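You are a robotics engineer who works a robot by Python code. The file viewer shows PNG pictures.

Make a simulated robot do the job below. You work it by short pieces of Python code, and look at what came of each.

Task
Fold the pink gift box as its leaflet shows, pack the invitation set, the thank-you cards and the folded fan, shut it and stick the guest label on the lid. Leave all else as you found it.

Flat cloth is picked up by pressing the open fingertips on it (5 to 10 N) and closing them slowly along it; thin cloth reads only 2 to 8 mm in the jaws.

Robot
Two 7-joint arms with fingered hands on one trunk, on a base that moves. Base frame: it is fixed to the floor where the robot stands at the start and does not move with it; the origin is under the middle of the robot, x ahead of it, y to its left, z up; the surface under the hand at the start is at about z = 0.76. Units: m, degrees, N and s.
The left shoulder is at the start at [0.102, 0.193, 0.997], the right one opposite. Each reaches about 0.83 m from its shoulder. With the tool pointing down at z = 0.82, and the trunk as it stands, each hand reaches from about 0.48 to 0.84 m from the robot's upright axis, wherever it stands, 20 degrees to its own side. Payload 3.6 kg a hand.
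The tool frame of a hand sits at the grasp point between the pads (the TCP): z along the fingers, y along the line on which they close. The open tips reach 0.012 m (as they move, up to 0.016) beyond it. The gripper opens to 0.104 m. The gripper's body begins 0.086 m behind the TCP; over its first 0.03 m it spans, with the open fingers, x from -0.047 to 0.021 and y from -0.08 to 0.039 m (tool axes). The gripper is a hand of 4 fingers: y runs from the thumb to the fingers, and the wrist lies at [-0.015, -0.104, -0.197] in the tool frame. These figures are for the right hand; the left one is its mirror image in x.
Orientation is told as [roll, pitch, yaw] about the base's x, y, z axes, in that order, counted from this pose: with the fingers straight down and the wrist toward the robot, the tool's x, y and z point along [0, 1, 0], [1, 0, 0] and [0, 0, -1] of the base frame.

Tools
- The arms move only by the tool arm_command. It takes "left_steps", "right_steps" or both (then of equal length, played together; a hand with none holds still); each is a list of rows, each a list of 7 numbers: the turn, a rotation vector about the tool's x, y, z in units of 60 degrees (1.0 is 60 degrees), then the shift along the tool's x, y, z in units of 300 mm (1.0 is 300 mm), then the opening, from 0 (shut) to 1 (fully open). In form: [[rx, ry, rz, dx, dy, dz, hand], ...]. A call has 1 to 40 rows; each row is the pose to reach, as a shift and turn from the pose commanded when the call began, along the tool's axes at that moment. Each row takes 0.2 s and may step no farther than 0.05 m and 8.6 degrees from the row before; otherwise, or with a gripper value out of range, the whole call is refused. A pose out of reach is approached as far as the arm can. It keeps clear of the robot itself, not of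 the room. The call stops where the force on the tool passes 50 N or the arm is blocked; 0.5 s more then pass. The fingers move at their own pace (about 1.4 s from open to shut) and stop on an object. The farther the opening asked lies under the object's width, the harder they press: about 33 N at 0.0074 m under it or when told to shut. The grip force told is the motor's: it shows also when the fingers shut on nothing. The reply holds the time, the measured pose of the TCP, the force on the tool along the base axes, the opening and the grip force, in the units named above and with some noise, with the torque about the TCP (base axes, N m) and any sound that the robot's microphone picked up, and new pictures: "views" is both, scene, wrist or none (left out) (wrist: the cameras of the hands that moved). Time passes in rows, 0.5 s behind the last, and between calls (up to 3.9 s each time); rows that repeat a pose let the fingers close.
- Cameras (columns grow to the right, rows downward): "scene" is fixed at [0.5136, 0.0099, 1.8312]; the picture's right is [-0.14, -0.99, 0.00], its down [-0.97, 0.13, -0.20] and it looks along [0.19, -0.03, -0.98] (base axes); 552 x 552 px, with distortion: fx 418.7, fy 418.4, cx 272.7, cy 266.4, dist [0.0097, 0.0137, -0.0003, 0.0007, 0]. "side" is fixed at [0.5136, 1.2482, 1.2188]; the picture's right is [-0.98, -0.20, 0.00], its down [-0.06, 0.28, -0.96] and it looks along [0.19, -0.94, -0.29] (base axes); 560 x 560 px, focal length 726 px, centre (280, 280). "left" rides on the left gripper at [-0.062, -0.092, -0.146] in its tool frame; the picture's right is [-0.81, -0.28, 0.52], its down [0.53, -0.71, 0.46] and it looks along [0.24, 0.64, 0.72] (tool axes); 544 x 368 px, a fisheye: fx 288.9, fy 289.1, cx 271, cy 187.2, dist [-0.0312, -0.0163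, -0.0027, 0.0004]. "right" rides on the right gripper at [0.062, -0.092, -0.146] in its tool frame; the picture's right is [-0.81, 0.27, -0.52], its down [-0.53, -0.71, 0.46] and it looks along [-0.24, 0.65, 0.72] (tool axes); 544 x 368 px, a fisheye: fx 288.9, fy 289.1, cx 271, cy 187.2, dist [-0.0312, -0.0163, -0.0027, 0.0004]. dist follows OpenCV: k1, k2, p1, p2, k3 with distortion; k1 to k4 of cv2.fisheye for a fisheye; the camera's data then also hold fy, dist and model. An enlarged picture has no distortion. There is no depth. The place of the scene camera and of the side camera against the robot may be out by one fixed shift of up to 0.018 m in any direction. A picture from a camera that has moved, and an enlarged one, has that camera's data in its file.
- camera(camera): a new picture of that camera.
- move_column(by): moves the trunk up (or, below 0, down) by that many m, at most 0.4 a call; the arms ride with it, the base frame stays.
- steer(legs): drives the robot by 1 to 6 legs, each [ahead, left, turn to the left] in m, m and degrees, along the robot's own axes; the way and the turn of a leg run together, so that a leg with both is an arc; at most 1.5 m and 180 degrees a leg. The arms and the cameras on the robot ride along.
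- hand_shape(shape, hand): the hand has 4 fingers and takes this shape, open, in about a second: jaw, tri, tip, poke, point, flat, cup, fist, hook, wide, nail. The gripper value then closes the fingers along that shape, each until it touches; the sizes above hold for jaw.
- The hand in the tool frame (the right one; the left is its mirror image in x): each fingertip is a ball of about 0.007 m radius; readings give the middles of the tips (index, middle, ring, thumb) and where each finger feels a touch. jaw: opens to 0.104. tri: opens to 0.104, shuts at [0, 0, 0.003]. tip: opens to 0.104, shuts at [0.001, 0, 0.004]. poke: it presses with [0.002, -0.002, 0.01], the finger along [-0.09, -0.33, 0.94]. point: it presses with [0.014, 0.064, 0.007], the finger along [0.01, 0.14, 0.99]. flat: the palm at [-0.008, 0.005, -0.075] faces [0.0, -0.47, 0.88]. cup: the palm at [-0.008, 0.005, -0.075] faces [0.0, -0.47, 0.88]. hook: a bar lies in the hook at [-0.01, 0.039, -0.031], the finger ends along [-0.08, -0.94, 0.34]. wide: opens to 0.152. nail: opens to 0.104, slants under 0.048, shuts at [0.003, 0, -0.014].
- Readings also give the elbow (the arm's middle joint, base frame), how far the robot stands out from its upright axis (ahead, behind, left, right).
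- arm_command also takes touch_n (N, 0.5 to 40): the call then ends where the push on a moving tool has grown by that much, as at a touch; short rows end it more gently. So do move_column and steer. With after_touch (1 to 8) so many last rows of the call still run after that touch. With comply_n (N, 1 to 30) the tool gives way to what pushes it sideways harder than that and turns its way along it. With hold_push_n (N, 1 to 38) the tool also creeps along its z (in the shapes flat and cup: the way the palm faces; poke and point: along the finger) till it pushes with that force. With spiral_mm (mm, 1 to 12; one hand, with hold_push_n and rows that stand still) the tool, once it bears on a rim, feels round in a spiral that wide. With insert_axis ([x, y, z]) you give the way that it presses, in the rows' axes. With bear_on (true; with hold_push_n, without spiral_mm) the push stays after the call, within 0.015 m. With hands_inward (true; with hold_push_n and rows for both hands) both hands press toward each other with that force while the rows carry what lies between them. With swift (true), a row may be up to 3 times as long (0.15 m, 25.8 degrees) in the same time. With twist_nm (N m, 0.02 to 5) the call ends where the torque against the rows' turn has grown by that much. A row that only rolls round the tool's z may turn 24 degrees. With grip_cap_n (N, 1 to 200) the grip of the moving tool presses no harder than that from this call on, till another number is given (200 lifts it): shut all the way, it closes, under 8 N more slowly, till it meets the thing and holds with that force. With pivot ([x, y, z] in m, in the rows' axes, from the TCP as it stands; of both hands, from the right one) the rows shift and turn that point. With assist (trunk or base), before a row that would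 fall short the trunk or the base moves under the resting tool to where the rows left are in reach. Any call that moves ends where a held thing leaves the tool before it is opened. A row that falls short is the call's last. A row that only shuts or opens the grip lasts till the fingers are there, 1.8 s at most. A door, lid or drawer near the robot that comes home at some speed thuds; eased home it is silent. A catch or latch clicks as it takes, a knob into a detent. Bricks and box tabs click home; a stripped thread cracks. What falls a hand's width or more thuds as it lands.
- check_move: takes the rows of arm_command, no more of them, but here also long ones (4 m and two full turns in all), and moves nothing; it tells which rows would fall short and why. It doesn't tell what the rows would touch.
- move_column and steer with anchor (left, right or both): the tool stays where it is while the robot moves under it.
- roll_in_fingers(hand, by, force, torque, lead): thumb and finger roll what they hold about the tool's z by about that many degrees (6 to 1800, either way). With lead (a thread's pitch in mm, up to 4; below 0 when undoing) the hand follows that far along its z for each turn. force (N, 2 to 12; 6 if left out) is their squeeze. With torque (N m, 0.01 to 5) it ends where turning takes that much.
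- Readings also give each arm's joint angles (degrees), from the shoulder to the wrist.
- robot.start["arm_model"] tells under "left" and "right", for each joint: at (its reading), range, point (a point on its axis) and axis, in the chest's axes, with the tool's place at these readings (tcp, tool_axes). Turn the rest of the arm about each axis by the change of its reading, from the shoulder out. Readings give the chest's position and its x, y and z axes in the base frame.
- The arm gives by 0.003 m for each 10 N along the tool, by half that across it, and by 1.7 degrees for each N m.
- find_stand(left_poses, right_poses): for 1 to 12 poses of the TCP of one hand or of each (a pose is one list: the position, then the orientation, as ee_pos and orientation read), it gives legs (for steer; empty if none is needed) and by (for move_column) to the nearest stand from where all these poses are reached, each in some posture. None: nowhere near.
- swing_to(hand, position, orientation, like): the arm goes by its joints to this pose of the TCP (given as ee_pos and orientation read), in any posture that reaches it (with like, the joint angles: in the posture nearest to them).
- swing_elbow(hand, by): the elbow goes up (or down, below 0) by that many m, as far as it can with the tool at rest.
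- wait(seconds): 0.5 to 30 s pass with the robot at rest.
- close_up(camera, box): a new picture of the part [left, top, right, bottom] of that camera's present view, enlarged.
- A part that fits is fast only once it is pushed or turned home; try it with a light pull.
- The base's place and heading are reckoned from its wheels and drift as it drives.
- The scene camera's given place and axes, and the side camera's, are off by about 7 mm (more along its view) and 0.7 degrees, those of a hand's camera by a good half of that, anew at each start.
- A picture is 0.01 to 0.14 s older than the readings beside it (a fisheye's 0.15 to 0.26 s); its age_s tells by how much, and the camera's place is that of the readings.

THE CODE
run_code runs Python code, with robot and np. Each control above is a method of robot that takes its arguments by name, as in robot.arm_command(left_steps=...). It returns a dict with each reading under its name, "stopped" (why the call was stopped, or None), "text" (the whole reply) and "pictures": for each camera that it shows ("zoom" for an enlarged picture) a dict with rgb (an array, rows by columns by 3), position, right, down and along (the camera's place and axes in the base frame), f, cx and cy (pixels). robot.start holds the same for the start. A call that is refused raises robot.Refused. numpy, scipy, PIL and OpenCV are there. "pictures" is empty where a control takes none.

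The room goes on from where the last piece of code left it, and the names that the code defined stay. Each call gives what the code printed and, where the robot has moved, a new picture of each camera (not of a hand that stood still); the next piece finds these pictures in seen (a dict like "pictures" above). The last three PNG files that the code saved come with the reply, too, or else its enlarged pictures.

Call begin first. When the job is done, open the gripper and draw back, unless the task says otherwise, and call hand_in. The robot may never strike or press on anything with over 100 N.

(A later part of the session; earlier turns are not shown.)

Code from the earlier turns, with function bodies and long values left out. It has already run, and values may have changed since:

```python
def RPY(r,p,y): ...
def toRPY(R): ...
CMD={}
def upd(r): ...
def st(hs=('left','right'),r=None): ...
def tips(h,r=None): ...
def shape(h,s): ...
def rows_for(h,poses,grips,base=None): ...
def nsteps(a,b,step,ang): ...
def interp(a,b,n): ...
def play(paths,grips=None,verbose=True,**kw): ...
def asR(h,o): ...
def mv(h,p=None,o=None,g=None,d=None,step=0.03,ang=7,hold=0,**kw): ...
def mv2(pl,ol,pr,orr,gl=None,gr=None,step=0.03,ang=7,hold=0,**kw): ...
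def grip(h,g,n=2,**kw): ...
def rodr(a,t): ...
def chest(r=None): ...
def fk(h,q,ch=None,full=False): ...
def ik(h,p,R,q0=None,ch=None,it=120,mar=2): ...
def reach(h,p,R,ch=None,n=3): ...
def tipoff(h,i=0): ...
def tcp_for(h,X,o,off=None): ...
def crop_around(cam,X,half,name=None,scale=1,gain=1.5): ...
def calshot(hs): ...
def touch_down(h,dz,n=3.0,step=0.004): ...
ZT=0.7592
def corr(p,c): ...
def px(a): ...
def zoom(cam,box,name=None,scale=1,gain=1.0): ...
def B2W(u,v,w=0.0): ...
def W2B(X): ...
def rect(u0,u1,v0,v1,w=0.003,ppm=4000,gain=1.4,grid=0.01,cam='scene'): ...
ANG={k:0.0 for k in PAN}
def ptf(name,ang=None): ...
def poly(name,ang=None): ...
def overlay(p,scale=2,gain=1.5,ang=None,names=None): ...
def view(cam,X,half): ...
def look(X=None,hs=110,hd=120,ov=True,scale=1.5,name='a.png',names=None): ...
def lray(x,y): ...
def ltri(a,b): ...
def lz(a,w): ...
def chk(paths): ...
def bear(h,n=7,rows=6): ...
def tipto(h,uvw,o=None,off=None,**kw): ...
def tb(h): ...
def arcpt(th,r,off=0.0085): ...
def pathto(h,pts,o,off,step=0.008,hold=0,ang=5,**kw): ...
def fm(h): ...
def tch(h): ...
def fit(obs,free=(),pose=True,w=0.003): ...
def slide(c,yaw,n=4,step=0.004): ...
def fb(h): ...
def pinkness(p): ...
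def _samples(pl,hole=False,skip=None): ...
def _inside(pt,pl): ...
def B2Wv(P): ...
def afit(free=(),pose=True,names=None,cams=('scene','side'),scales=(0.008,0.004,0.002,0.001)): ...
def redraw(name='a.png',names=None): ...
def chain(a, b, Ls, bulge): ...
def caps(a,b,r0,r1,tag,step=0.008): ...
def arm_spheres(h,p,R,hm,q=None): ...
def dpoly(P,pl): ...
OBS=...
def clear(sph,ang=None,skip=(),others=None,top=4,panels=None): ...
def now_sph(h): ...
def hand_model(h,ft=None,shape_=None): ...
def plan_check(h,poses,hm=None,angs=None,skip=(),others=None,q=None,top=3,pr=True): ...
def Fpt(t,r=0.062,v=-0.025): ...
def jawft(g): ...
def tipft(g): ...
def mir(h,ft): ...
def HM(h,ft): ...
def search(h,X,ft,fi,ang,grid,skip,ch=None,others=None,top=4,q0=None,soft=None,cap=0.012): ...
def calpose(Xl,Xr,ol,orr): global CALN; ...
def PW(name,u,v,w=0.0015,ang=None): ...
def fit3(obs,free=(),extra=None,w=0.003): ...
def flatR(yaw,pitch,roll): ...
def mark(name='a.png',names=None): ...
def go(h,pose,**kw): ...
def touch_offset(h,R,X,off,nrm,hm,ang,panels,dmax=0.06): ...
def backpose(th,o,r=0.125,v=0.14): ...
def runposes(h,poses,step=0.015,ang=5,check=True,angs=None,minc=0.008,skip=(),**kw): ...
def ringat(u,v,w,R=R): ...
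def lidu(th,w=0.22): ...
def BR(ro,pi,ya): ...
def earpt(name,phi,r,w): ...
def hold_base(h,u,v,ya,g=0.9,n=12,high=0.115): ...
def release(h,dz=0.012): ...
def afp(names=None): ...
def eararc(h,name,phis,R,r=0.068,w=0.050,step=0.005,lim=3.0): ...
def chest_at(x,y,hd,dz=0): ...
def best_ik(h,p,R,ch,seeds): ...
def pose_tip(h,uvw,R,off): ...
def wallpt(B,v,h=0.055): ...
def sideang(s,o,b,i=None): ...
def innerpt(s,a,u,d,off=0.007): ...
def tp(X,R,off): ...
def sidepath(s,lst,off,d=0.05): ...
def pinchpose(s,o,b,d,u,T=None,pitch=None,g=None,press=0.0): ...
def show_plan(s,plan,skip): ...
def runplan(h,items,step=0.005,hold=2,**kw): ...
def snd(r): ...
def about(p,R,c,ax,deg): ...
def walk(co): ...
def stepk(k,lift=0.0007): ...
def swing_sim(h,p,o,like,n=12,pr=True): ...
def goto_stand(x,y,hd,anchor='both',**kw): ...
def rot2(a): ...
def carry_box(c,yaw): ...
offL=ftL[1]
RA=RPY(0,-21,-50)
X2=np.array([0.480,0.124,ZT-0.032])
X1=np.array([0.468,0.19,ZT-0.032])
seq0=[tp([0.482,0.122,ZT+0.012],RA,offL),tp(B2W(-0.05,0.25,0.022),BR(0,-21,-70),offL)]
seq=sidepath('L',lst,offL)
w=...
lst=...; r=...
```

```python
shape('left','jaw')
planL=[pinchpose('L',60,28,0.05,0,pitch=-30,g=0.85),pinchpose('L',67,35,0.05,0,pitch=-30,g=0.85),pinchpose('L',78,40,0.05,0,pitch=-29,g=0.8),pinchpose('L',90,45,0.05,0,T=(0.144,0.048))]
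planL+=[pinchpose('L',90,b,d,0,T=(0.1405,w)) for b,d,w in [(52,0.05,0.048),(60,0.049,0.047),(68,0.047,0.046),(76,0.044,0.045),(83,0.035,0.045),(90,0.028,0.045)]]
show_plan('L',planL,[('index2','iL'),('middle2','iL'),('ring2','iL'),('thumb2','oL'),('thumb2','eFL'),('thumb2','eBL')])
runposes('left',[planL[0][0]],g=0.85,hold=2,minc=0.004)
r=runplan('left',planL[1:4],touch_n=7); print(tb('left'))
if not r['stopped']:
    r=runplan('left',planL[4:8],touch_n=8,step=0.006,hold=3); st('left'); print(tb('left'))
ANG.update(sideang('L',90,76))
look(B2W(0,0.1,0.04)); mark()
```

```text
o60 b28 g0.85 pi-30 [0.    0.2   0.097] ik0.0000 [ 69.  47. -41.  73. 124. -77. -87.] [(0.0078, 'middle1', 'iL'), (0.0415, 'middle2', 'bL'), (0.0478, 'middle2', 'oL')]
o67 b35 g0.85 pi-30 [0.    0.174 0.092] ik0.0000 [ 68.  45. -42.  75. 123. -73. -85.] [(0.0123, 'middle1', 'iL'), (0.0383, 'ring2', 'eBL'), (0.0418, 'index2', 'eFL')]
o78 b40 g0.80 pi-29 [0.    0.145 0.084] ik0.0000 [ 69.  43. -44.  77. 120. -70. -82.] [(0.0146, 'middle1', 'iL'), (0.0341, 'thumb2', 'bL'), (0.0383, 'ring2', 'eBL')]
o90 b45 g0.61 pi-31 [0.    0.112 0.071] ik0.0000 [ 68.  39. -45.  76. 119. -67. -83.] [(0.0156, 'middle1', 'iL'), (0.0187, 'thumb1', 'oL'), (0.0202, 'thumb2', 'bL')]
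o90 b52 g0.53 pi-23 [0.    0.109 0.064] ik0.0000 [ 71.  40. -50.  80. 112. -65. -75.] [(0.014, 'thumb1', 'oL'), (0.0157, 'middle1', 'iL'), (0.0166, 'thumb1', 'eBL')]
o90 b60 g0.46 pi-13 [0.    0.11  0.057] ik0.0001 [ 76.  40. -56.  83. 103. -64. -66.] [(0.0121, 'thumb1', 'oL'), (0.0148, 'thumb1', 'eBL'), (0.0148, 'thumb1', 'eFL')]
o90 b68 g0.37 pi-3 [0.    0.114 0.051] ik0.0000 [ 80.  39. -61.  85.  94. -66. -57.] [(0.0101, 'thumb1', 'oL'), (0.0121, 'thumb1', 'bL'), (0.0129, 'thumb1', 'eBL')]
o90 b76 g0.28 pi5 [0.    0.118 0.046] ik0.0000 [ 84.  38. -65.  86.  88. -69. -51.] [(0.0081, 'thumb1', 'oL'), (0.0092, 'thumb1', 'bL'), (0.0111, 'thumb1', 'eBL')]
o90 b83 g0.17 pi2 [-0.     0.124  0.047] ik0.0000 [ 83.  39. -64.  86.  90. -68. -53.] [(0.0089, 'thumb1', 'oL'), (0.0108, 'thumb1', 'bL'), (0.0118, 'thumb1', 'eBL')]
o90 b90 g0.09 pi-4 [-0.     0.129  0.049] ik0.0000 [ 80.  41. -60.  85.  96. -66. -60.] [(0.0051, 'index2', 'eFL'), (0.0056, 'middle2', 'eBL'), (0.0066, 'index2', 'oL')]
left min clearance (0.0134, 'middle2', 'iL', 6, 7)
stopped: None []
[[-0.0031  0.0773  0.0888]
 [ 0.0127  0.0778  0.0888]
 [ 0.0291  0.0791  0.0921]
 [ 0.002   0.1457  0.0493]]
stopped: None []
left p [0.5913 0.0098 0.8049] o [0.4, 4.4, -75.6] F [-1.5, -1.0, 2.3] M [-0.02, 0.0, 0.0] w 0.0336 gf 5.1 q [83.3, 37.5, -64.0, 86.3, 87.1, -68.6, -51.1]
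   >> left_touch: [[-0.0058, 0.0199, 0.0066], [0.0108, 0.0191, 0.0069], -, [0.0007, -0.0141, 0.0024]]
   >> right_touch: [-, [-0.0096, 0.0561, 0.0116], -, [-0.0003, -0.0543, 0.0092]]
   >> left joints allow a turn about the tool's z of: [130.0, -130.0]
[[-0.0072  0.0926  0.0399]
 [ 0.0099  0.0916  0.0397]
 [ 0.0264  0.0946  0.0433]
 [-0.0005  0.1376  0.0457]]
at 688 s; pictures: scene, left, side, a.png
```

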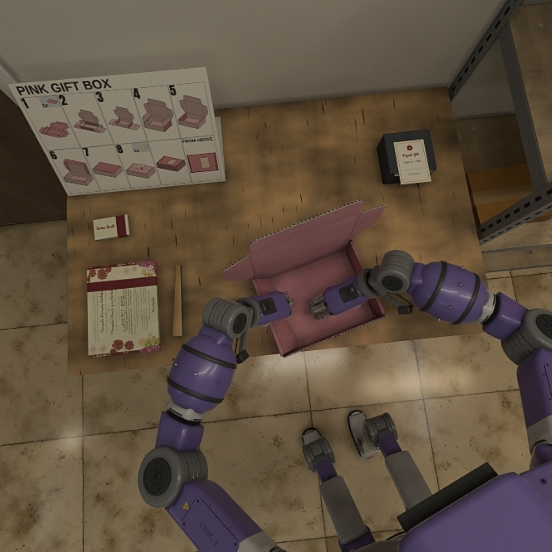

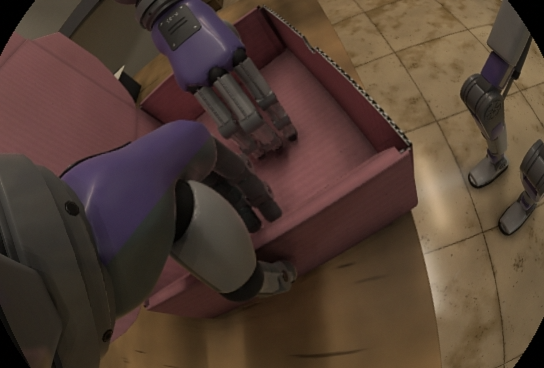

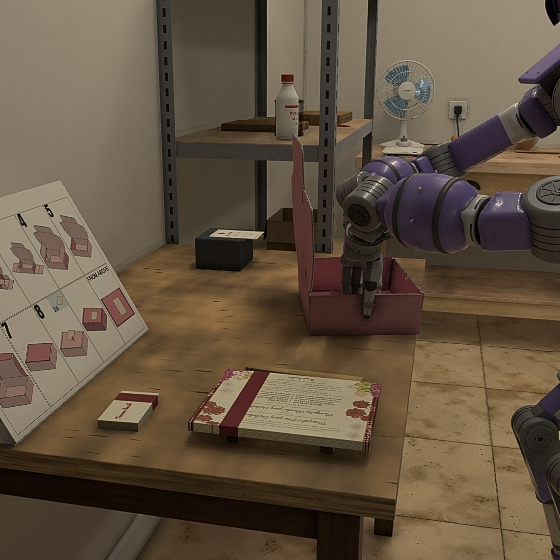

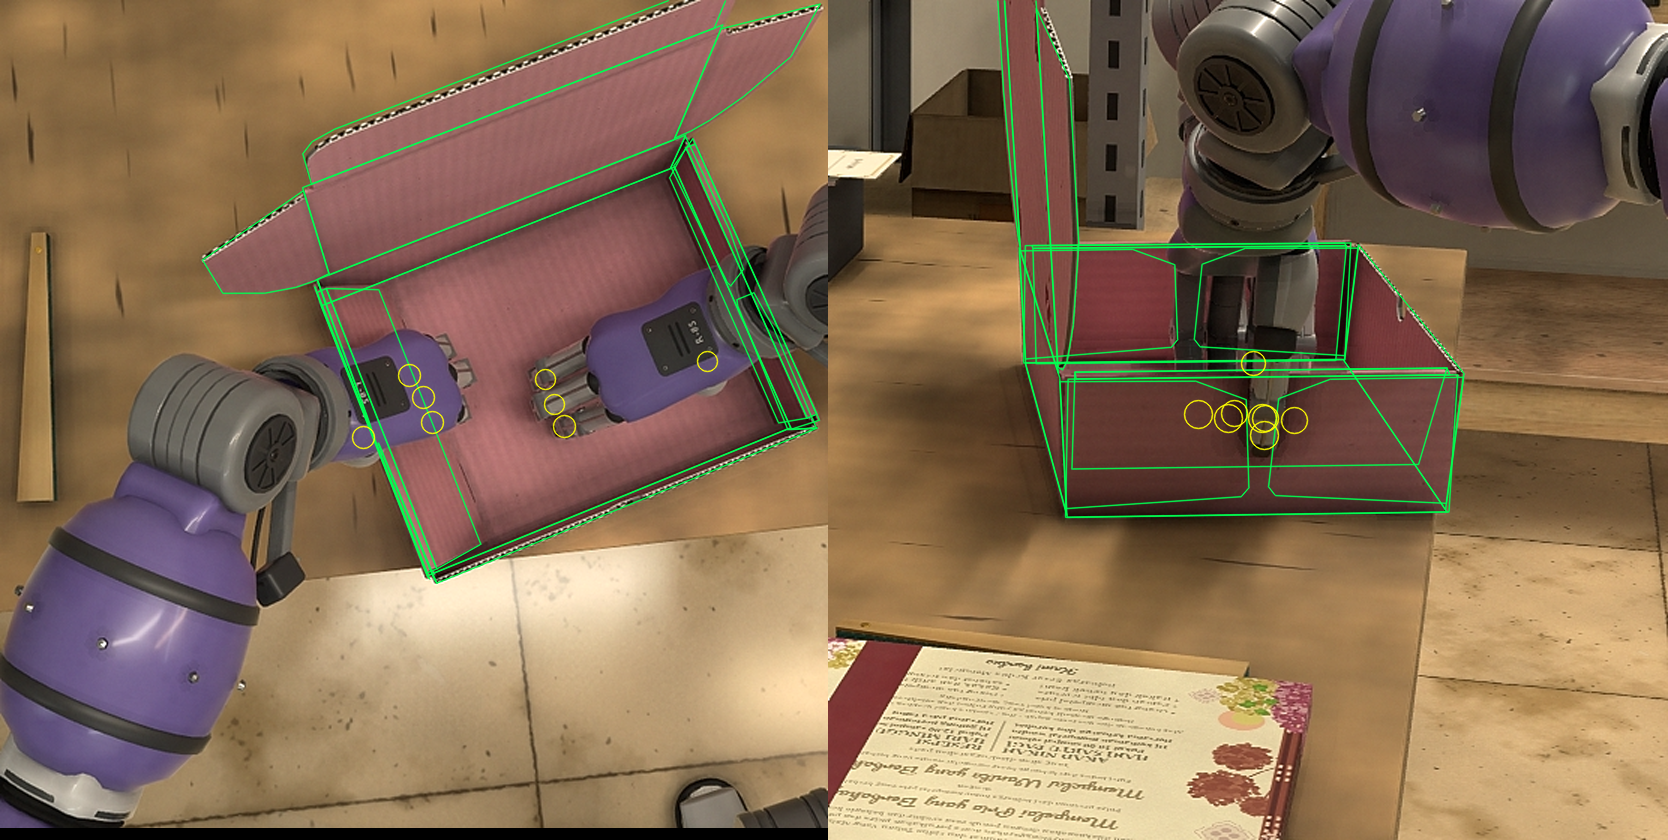

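```python
r=runplan('left',planL[8:10],touch_n=12,step=0.003,hold=3); print(snd(r),r['left_grip_width'],r['left_gripper_force'],fb('left')); print(tb('left'))
r=grip('left',0.03,n=3,verbose=False); print(snd(r),r['left_grip_width'],r['left_gripper_force'],fb('left')); print(tb('left'))
ANG.update(sideang('L',90,90))
zoom('right',[200,10,380,150],'b.png',1.6,1.8)
look(B2W(0,0.1,0.04)); mark()
```

```text
stopped: None []
[] 0.0199 21.3 [ 1.  -4.5 -0. ]
[[-0.006   0.1081  0.0442]
 [ 0.0111  0.1082  0.0437]
 [ 0.0265  0.109   0.0486]
 [-0.0007  0.1373  0.045 ]]
[] 0.0177 29.1 [ 0.3 -4.1 -0.2]
[[-0.0066  0.1101  0.0447]
 [ 0.0115  0.1084  0.044 ]
 [ 0.0273  0.1099  0.0494]
 [-0.0003  0.1375  0.0453]]
at 691 s; pictures: scene, left, side, b.png, a.png
```

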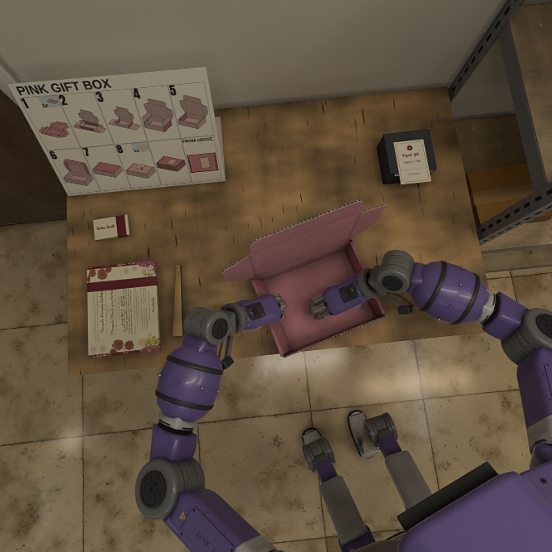

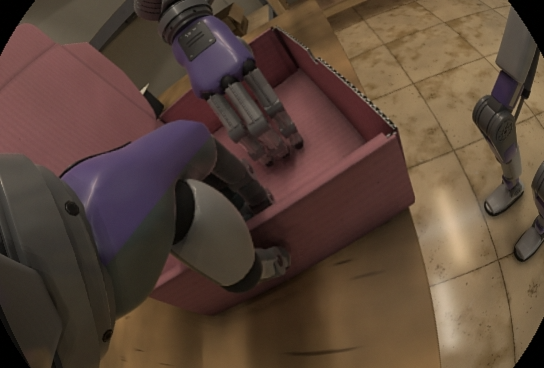

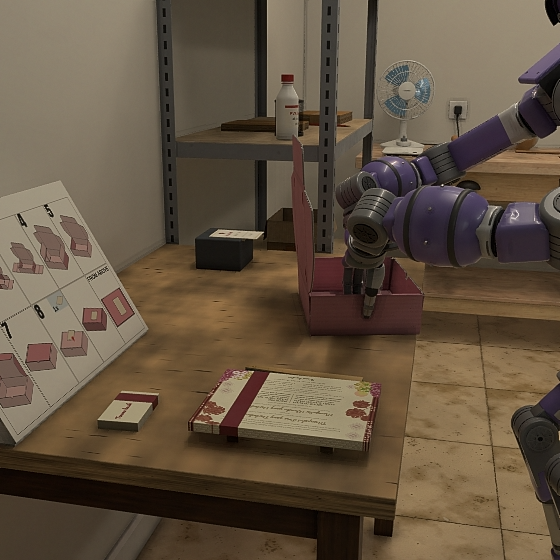

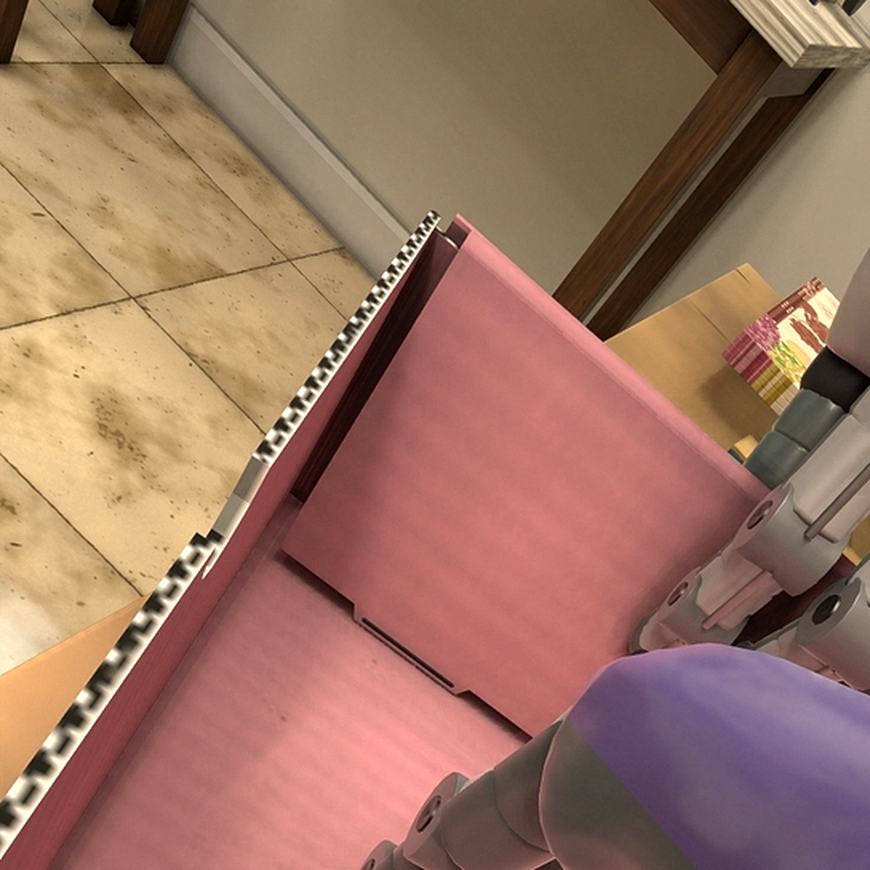

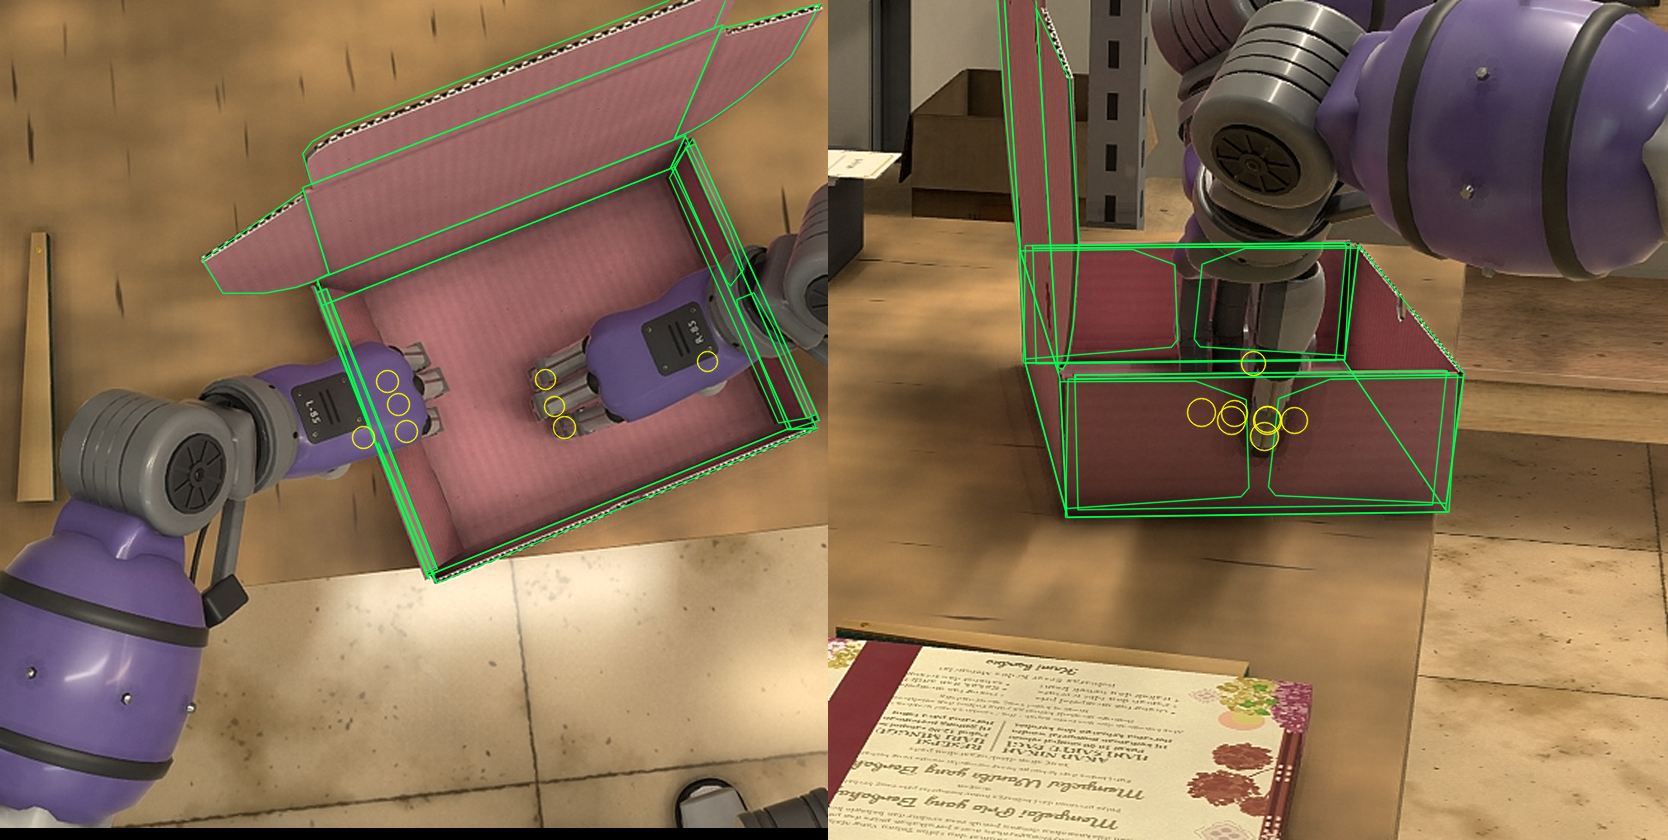

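```python
pq,Rq=CMD['left']; Tw=tips('left')[3]
r=grip('left',0.0,n=2,verbose=False); print(snd(r),r['left_grip_width'],r['left_gripper_force'],fb('left'))
for k in (1,2,3):
    if r['left_grip_width']<0.0135: break
    pose=about(pq,Rq,Tw,Rq[:,0],-3*k); pose=(pose[0]+[0,0,0.0004*k],pose[1])
    r=play({'left':[pose]*3},verbose=False); print(k,r['stopped'],snd(r),r['left_grip_width'],r['left_gripper_force'],fb('left'),toRPY(pose[1]).round(1)); print(tb('left')[[0,3]])
zoom('right',[200,10,380,150],'b.png',1.6,1.5)
```

```text
[] 0.0159 33.5 [ 1.8 -4.5  0.1]
1 None [] 0.0169 33.0 [-1.9 -3.2  0. ] [  0.   -7.  -75.6]
[[-0.0034  0.1126  0.0467]
 [-0.0012  0.139   0.0449]]
2 None [] 0.0169 32.7 [-1.6 -3.3  0.3] [  0.  -10.  -75.6]
[[-0.0004  0.1134  0.0467]
 [ 0.0015  0.1387  0.0439]]
3 None [] 0.0169 33.4 [-1.5 -2.6  0.4] [ -0.  -13.  -75.6]
[[-0.0004  0.1139  0.0475]
 [ 0.0014  0.139   0.0432]]
at 694 s; pictures: scene, left, side, b.png
```

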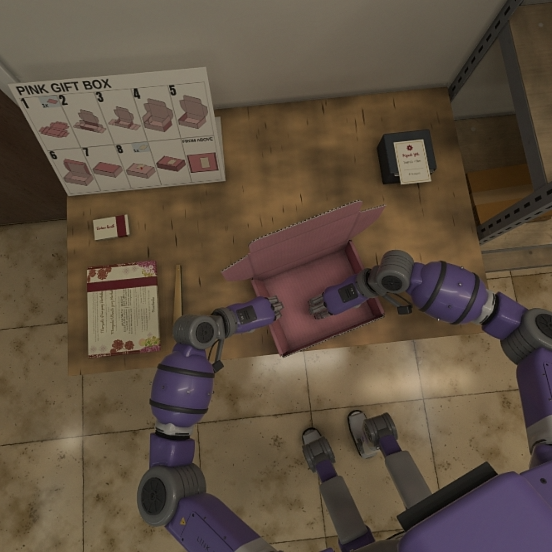

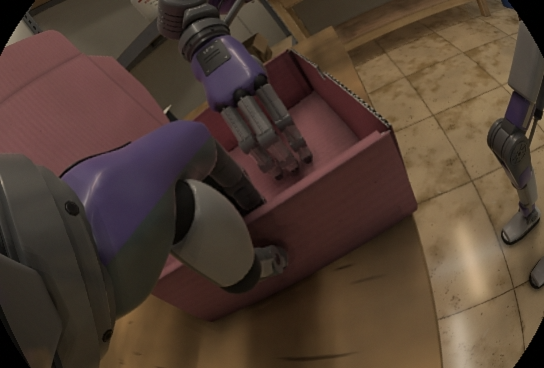

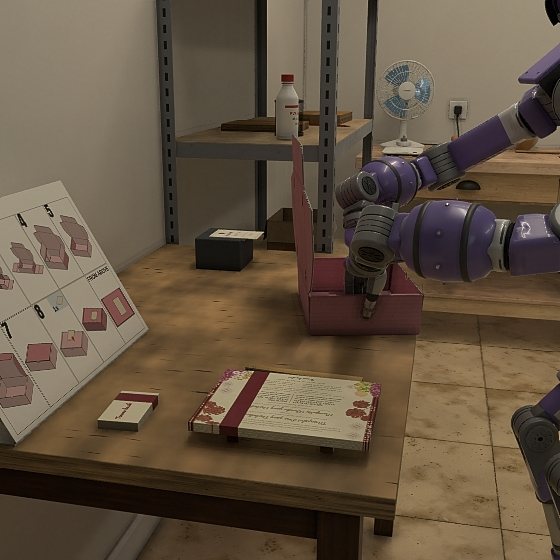

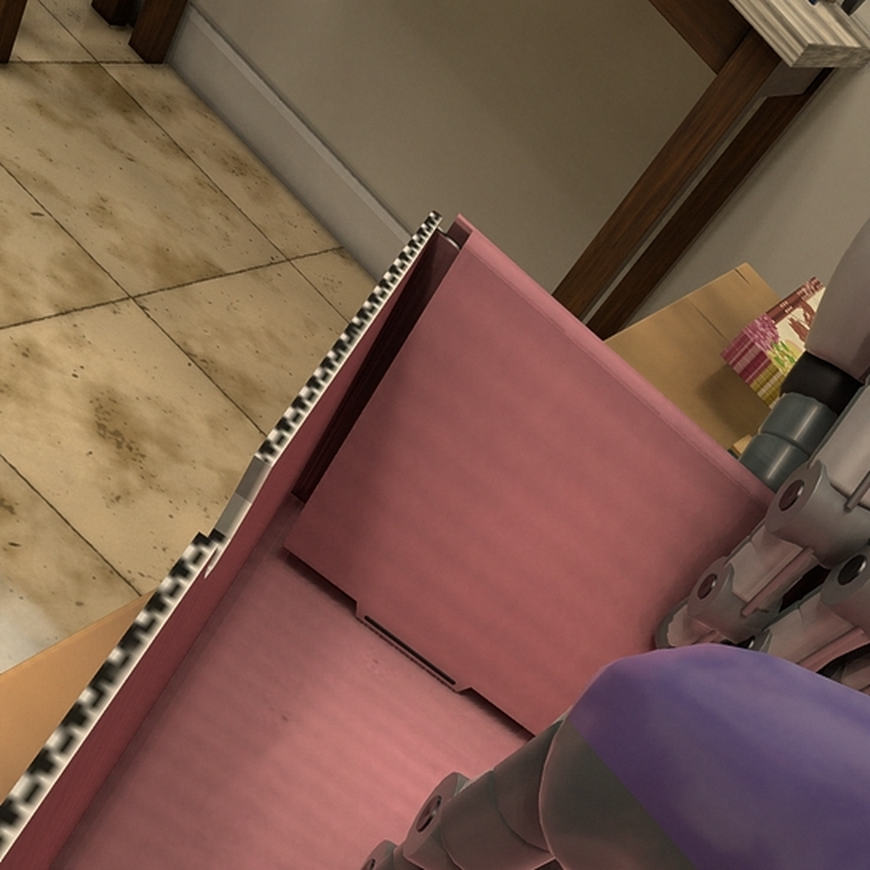

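```python
back=[pinchpose('L',90,80,0.035,0,T=(0.1405,0.045)),pinchpose('L',90,75,0.044,0,T=(0.1405,0.043)),pinchpose('L',90,75,0.057,0,T=(0.1405,0.028))]
fin=[pinchpose('L',90,83,0.049,0,T=(0.1405,0.028)),pinchpose('L',90,90,0.044,0,T=(0.1405,0.028))]
show_plan('L',back+fin,[('index2','iL'),('middle2','iL'),('ring2','iL'),('thumb2','oL'),('thumb2','eFL'),('thumb2','eBL')])
r=runplan('left',back,step=0.003,hold=2); print(snd(r),r['left_grip_width'],r['left_gripper_force'],fb('left')); print(tb('left'))
r=runplan('left',fin,step=0.003,hold=3,touch_n=15); print(snd(r),r['left_grip_width'],r['left_gripper_force'],fb('left')); print(tb('left'))
r=grip('left',0.0,n=3,verbose=False); print(snd(r),r['left_grip_width'],r['left_gripper_force'],fb('left')); print(tb('left'))
zoom('right',[200,10,380,150],'b.png',1.6,1.5)
```

```text
o90 b80 g0.20 pi-1 [0.    0.123 0.048] ik0.0002 [ 81.  39. -61.  85.  93. -67. -57.] [(0.01, 'thumb1', 'oL'), (0.0126, 'thumb1', 'bL'), (0.0128, 'thumb1', 'eBL')]
o90 b75 g0.29 pi1 [0.    0.118 0.046] ik0.0000 [ 82.  38. -62.  85.  91. -67. -55.] [(0.0093, 'thumb1', 'oL'), (0.0116, 'thumb1', 'bL'), (0.0121, 'thumb1', 'eBL')]
o90 b75 g0.35 pi-4 [0.    0.115 0.033] ik0.0000 [ 79.  38. -61.  83.  94. -65. -60.] [(0.0103, 'thumb1', 'oL'), (0.0127, 'thumb1', 'eBL'), (0.0127, 'thumb1', 'eFL')]
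o90 b83 g0.20 pi-3 [0.    0.123 0.032] ik0.0001 [ 79.  39. -61.  83.  94. -65. -61.] [(0.0106, 'thumb1', 'oL'), (0.0128, 'middle1', 'iL'), (0.0129, 'thumb1', 'eBL')]
o90 b90 g0.09 pi-6 [0.    0.129 0.032] ik0.0000 [ 77.  40. -59.  82.  98. -65. -65.] [(0.005, 'index2', 'eFL'), (0.0056, 'middle2', 'eBL'), (0.0066, 'index2', 'oL')]
stopped: None []
[] 0.0339 1.1 [-0.3  3.2  2.4]
[[-0.0056  0.0909  0.0287]
 [ 0.0111  0.091   0.0292]
 [ 0.027   0.093   0.0329]
 [ 0.0004  0.1393  0.027 ]]
stopped: None []
[] 0.0187 30.0 [ 0.2 -3.2 -0.2]
[[-0.0064  0.1091  0.0296]
 [ 0.0109  0.1092  0.0305]
 [ 0.0262  0.1093  0.0349]
 [-0.0009  0.1385  0.0286]]
[] 0.0171 33.1 [-0.9 -0.8 -0.1]
[[-0.0046  0.1153  0.0283]
 [ 0.01    0.115   0.0306]
 [ 0.0251  0.1153  0.032 ]
 [ 0.0002  0.1401  0.0277]]
at 700 s; pictures: scene, left, side, b.png
```

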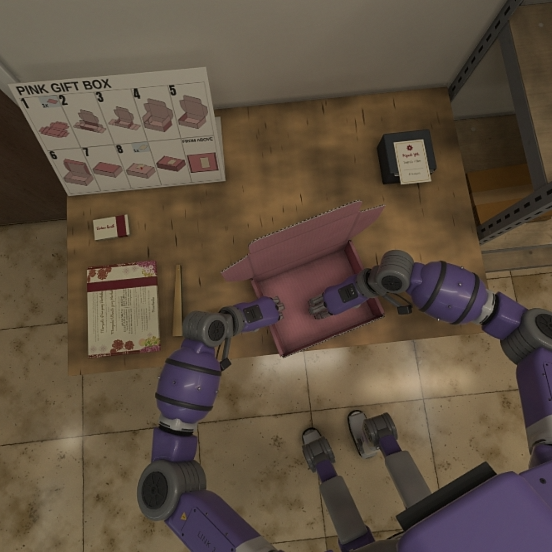

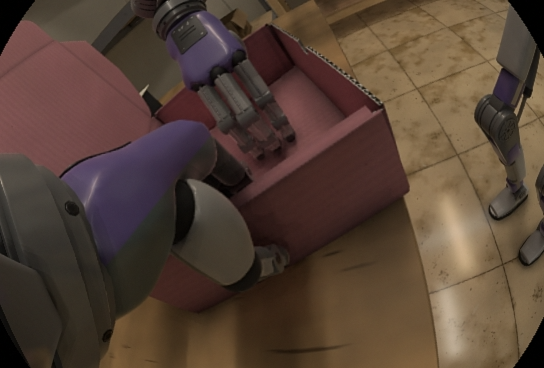

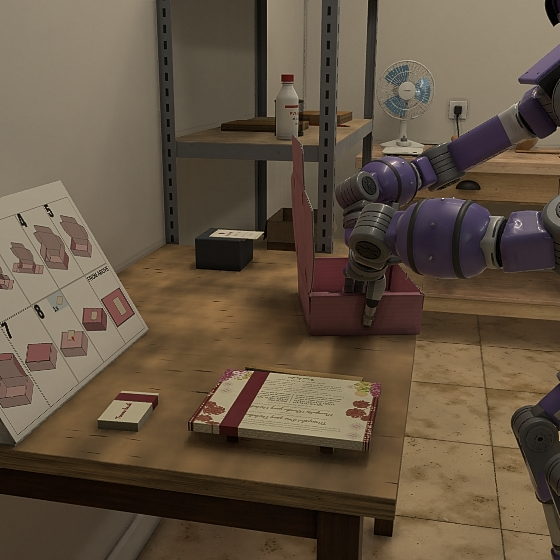

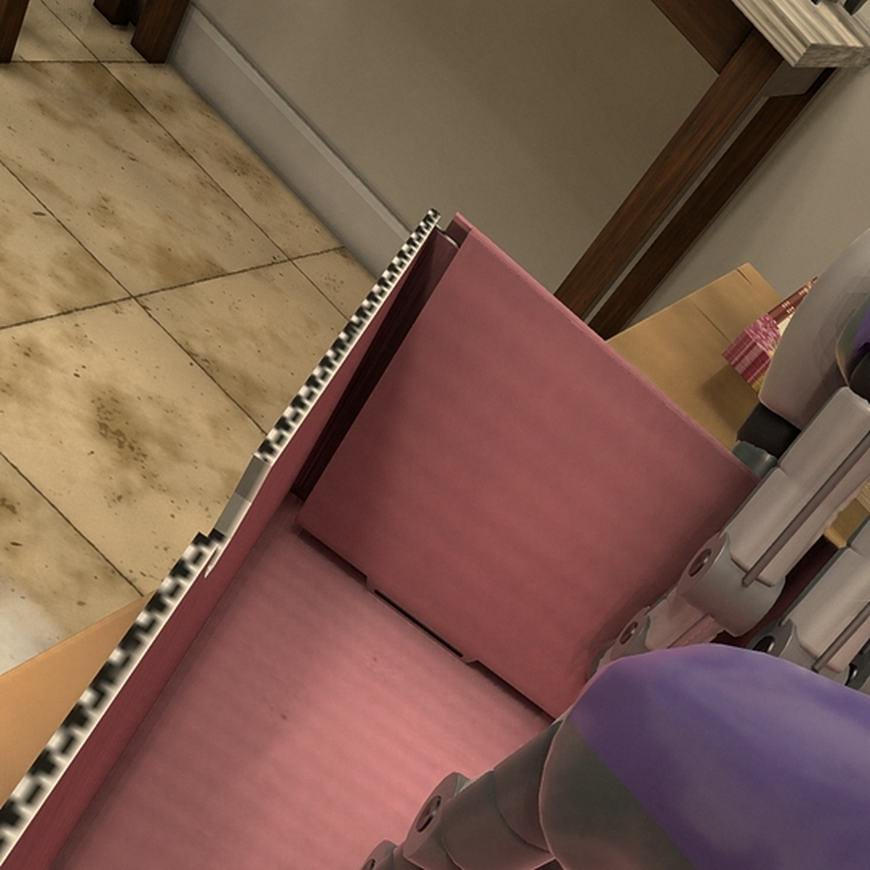

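```python
r=upd(robot.wait(seconds=1.0)); print(snd(r),r['left_grip_width'],r['left_gripper_force'],fb('left'))
pq,Rq=CMD['left']; Tw=tips('left')[3]
for k in (1,2):
    if r['left_grip_width']<0.0125: break
    pose=about(pq,Rq,Tw,Rq[:,0],-3*k)
    r=play({'left':[pose]*3},verbose=False); print(k,r['stopped'],snd(r),r['left_grip_width'],r['left_gripper_force'],fb('left'),toRPY(pose[1]).round(1)); print(tb('left')[[0,3]])
zoom('right',[200,10,380,150],'b.png',1.6,1.5)
```

```text
[] 0.013 32.4 [-0.7  2.5 -0.1]
1 None [] 0.011 32.9 [0.4 1.8 0.1] [  0.4  -9.4 -75.9]
[[-0.0063  0.1192  0.0281]
 [ 0.0005  0.1372  0.0288]]
at 703 s; pictures: scene, left, side, b.png
```

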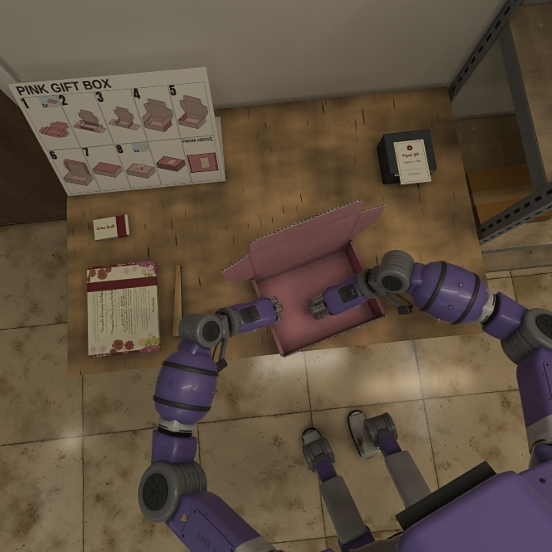

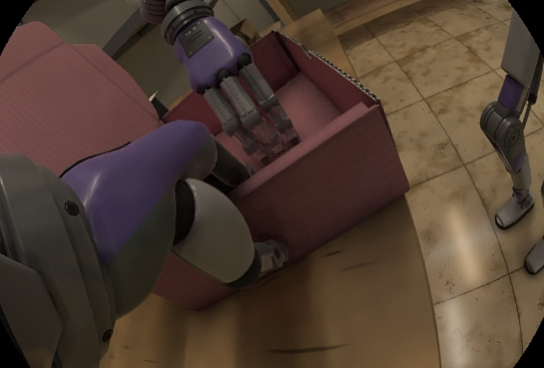

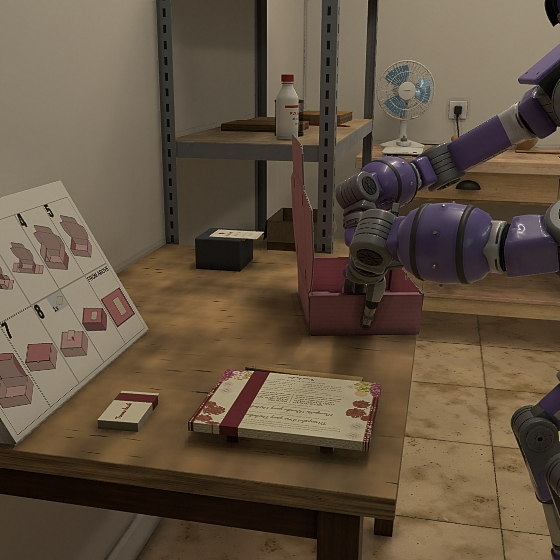

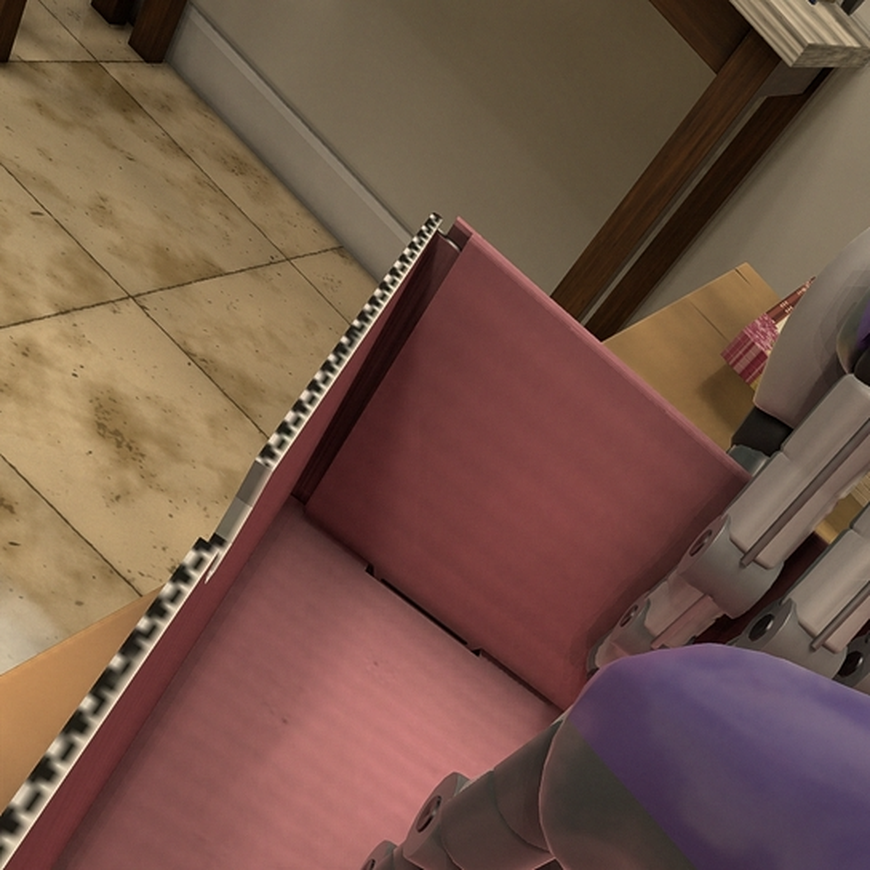

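```python
cp_,cR_=CMD['left']; cen=B2W(0,0.1283,0.028)
pose=about(cp_,cR_,cen,cR_[:,0],4); pose2=about(cp_,cR_,cen,cR_[:,0],8)
r=play({'left':[pose,pose2,pose2,pose2]},verbose=False); print(r['stopped'],snd(r),r['left_grip_width'],fb('left')); print(tb('left'))
r=grip('left',0.25,n=3,verbose=False); print(r['stopped'],snd(r),r['left_grip_width'],r['left_gripper_force'],fb('left'),tch('left'))
zoom('right',[200,10,380,150],'b.png',1.6,1.5)
```

```text
None [] 0.0104 [ 0.8  2.1 -0. ]
[[-0.0091  0.121   0.0278]
 [ 0.011   0.1203  0.0305]
 [ 0.027   0.1197  0.033 ]
 [ 0.0003  0.1389  0.0298]]
None ['heard: click, click'] 0.0242 0.1 [ 0.2  0.7 -1.4] None
at 706 s; pictures: scene, left, side, b.png
```

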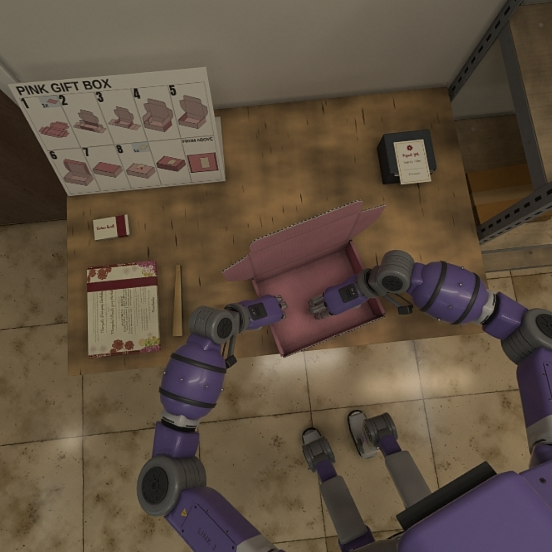

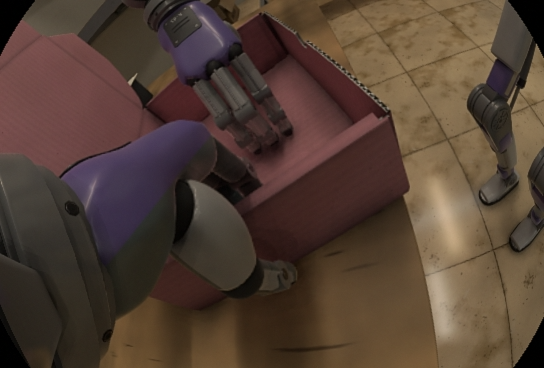

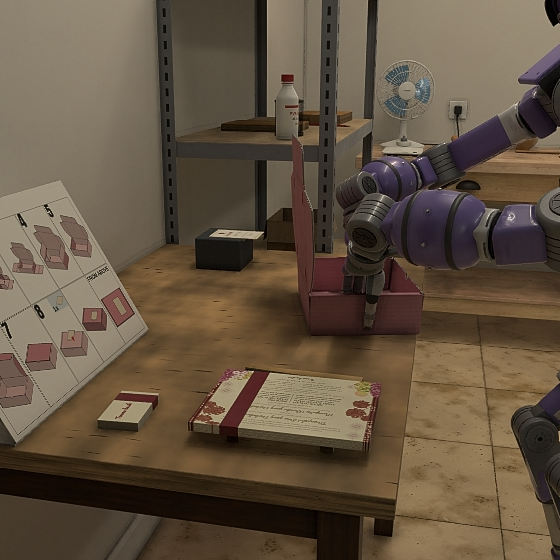

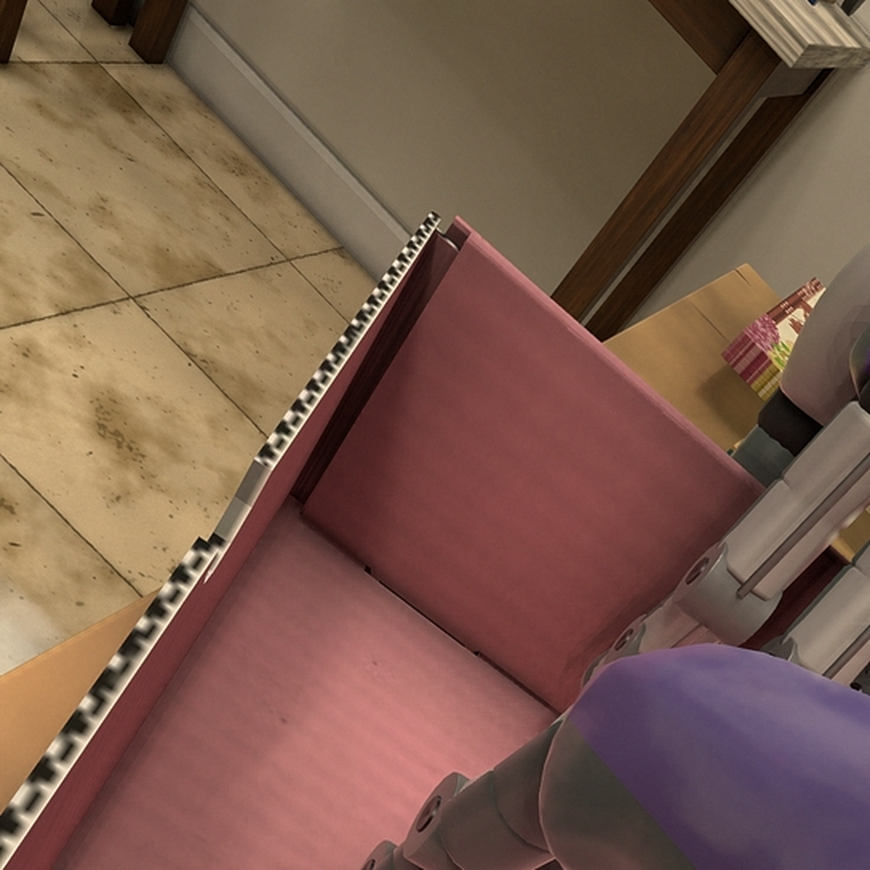

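```python
grip('left',0.5,n=2,verbose=False)
runposes('left',[(B2W(0,0.1283,0.13),BR(0,0,-90)),(B2W(-0.12,0.2,0.17),BR(0,0,-70))],minc=0.002)
release('right')
runposes('right',[(B2W(-0.035,-0.042,0.13),BR(0,0,90)),(B2W(-0.1,-0.14,0.16),BR(0,0,70))],minc=0.002)
st()
zoom('scene',[55,125,235,200],'a.png',2.2,1.5)
zoom('scene',[75,205,205,365],'b.png',1.8,1.3)
zoom('side',[85,345,400,470],'c.png',2.2,1.5)
```

```text
left min clearance (0.0209, 'index2', 'iL', 0, 17)
right min clearance (0.0162, 'thumb1', 'iR', 0, 17)
left p [0.4557 0.0618 0.9279] o [0.4, 0.1, -55.6] F [0.3, -1.1, -0.6] M [-0.02, -0.01, -0.01] w 0.0498 gf 0.0 q [78.2, 74.4, -52.5, 129.8, 92.4, -59.7, -19.9]
right p [ 0.558  -0.2626  0.9204] o [-0.1, 0.0, 84.2] F [-0.1, -1.1, 0.3] M [0.0, 0.03, 0.01] w 0.0952 gf 0.0 q [79.7, 66.7, -53.1, 123.3, 91.3, -63.5, -22.3]
   >> right joints allow a turn about the tool's z of: [150.0, -180.0]
at 716 s; pictures: scene, right, left, side, a.png, b.png, c.png
```

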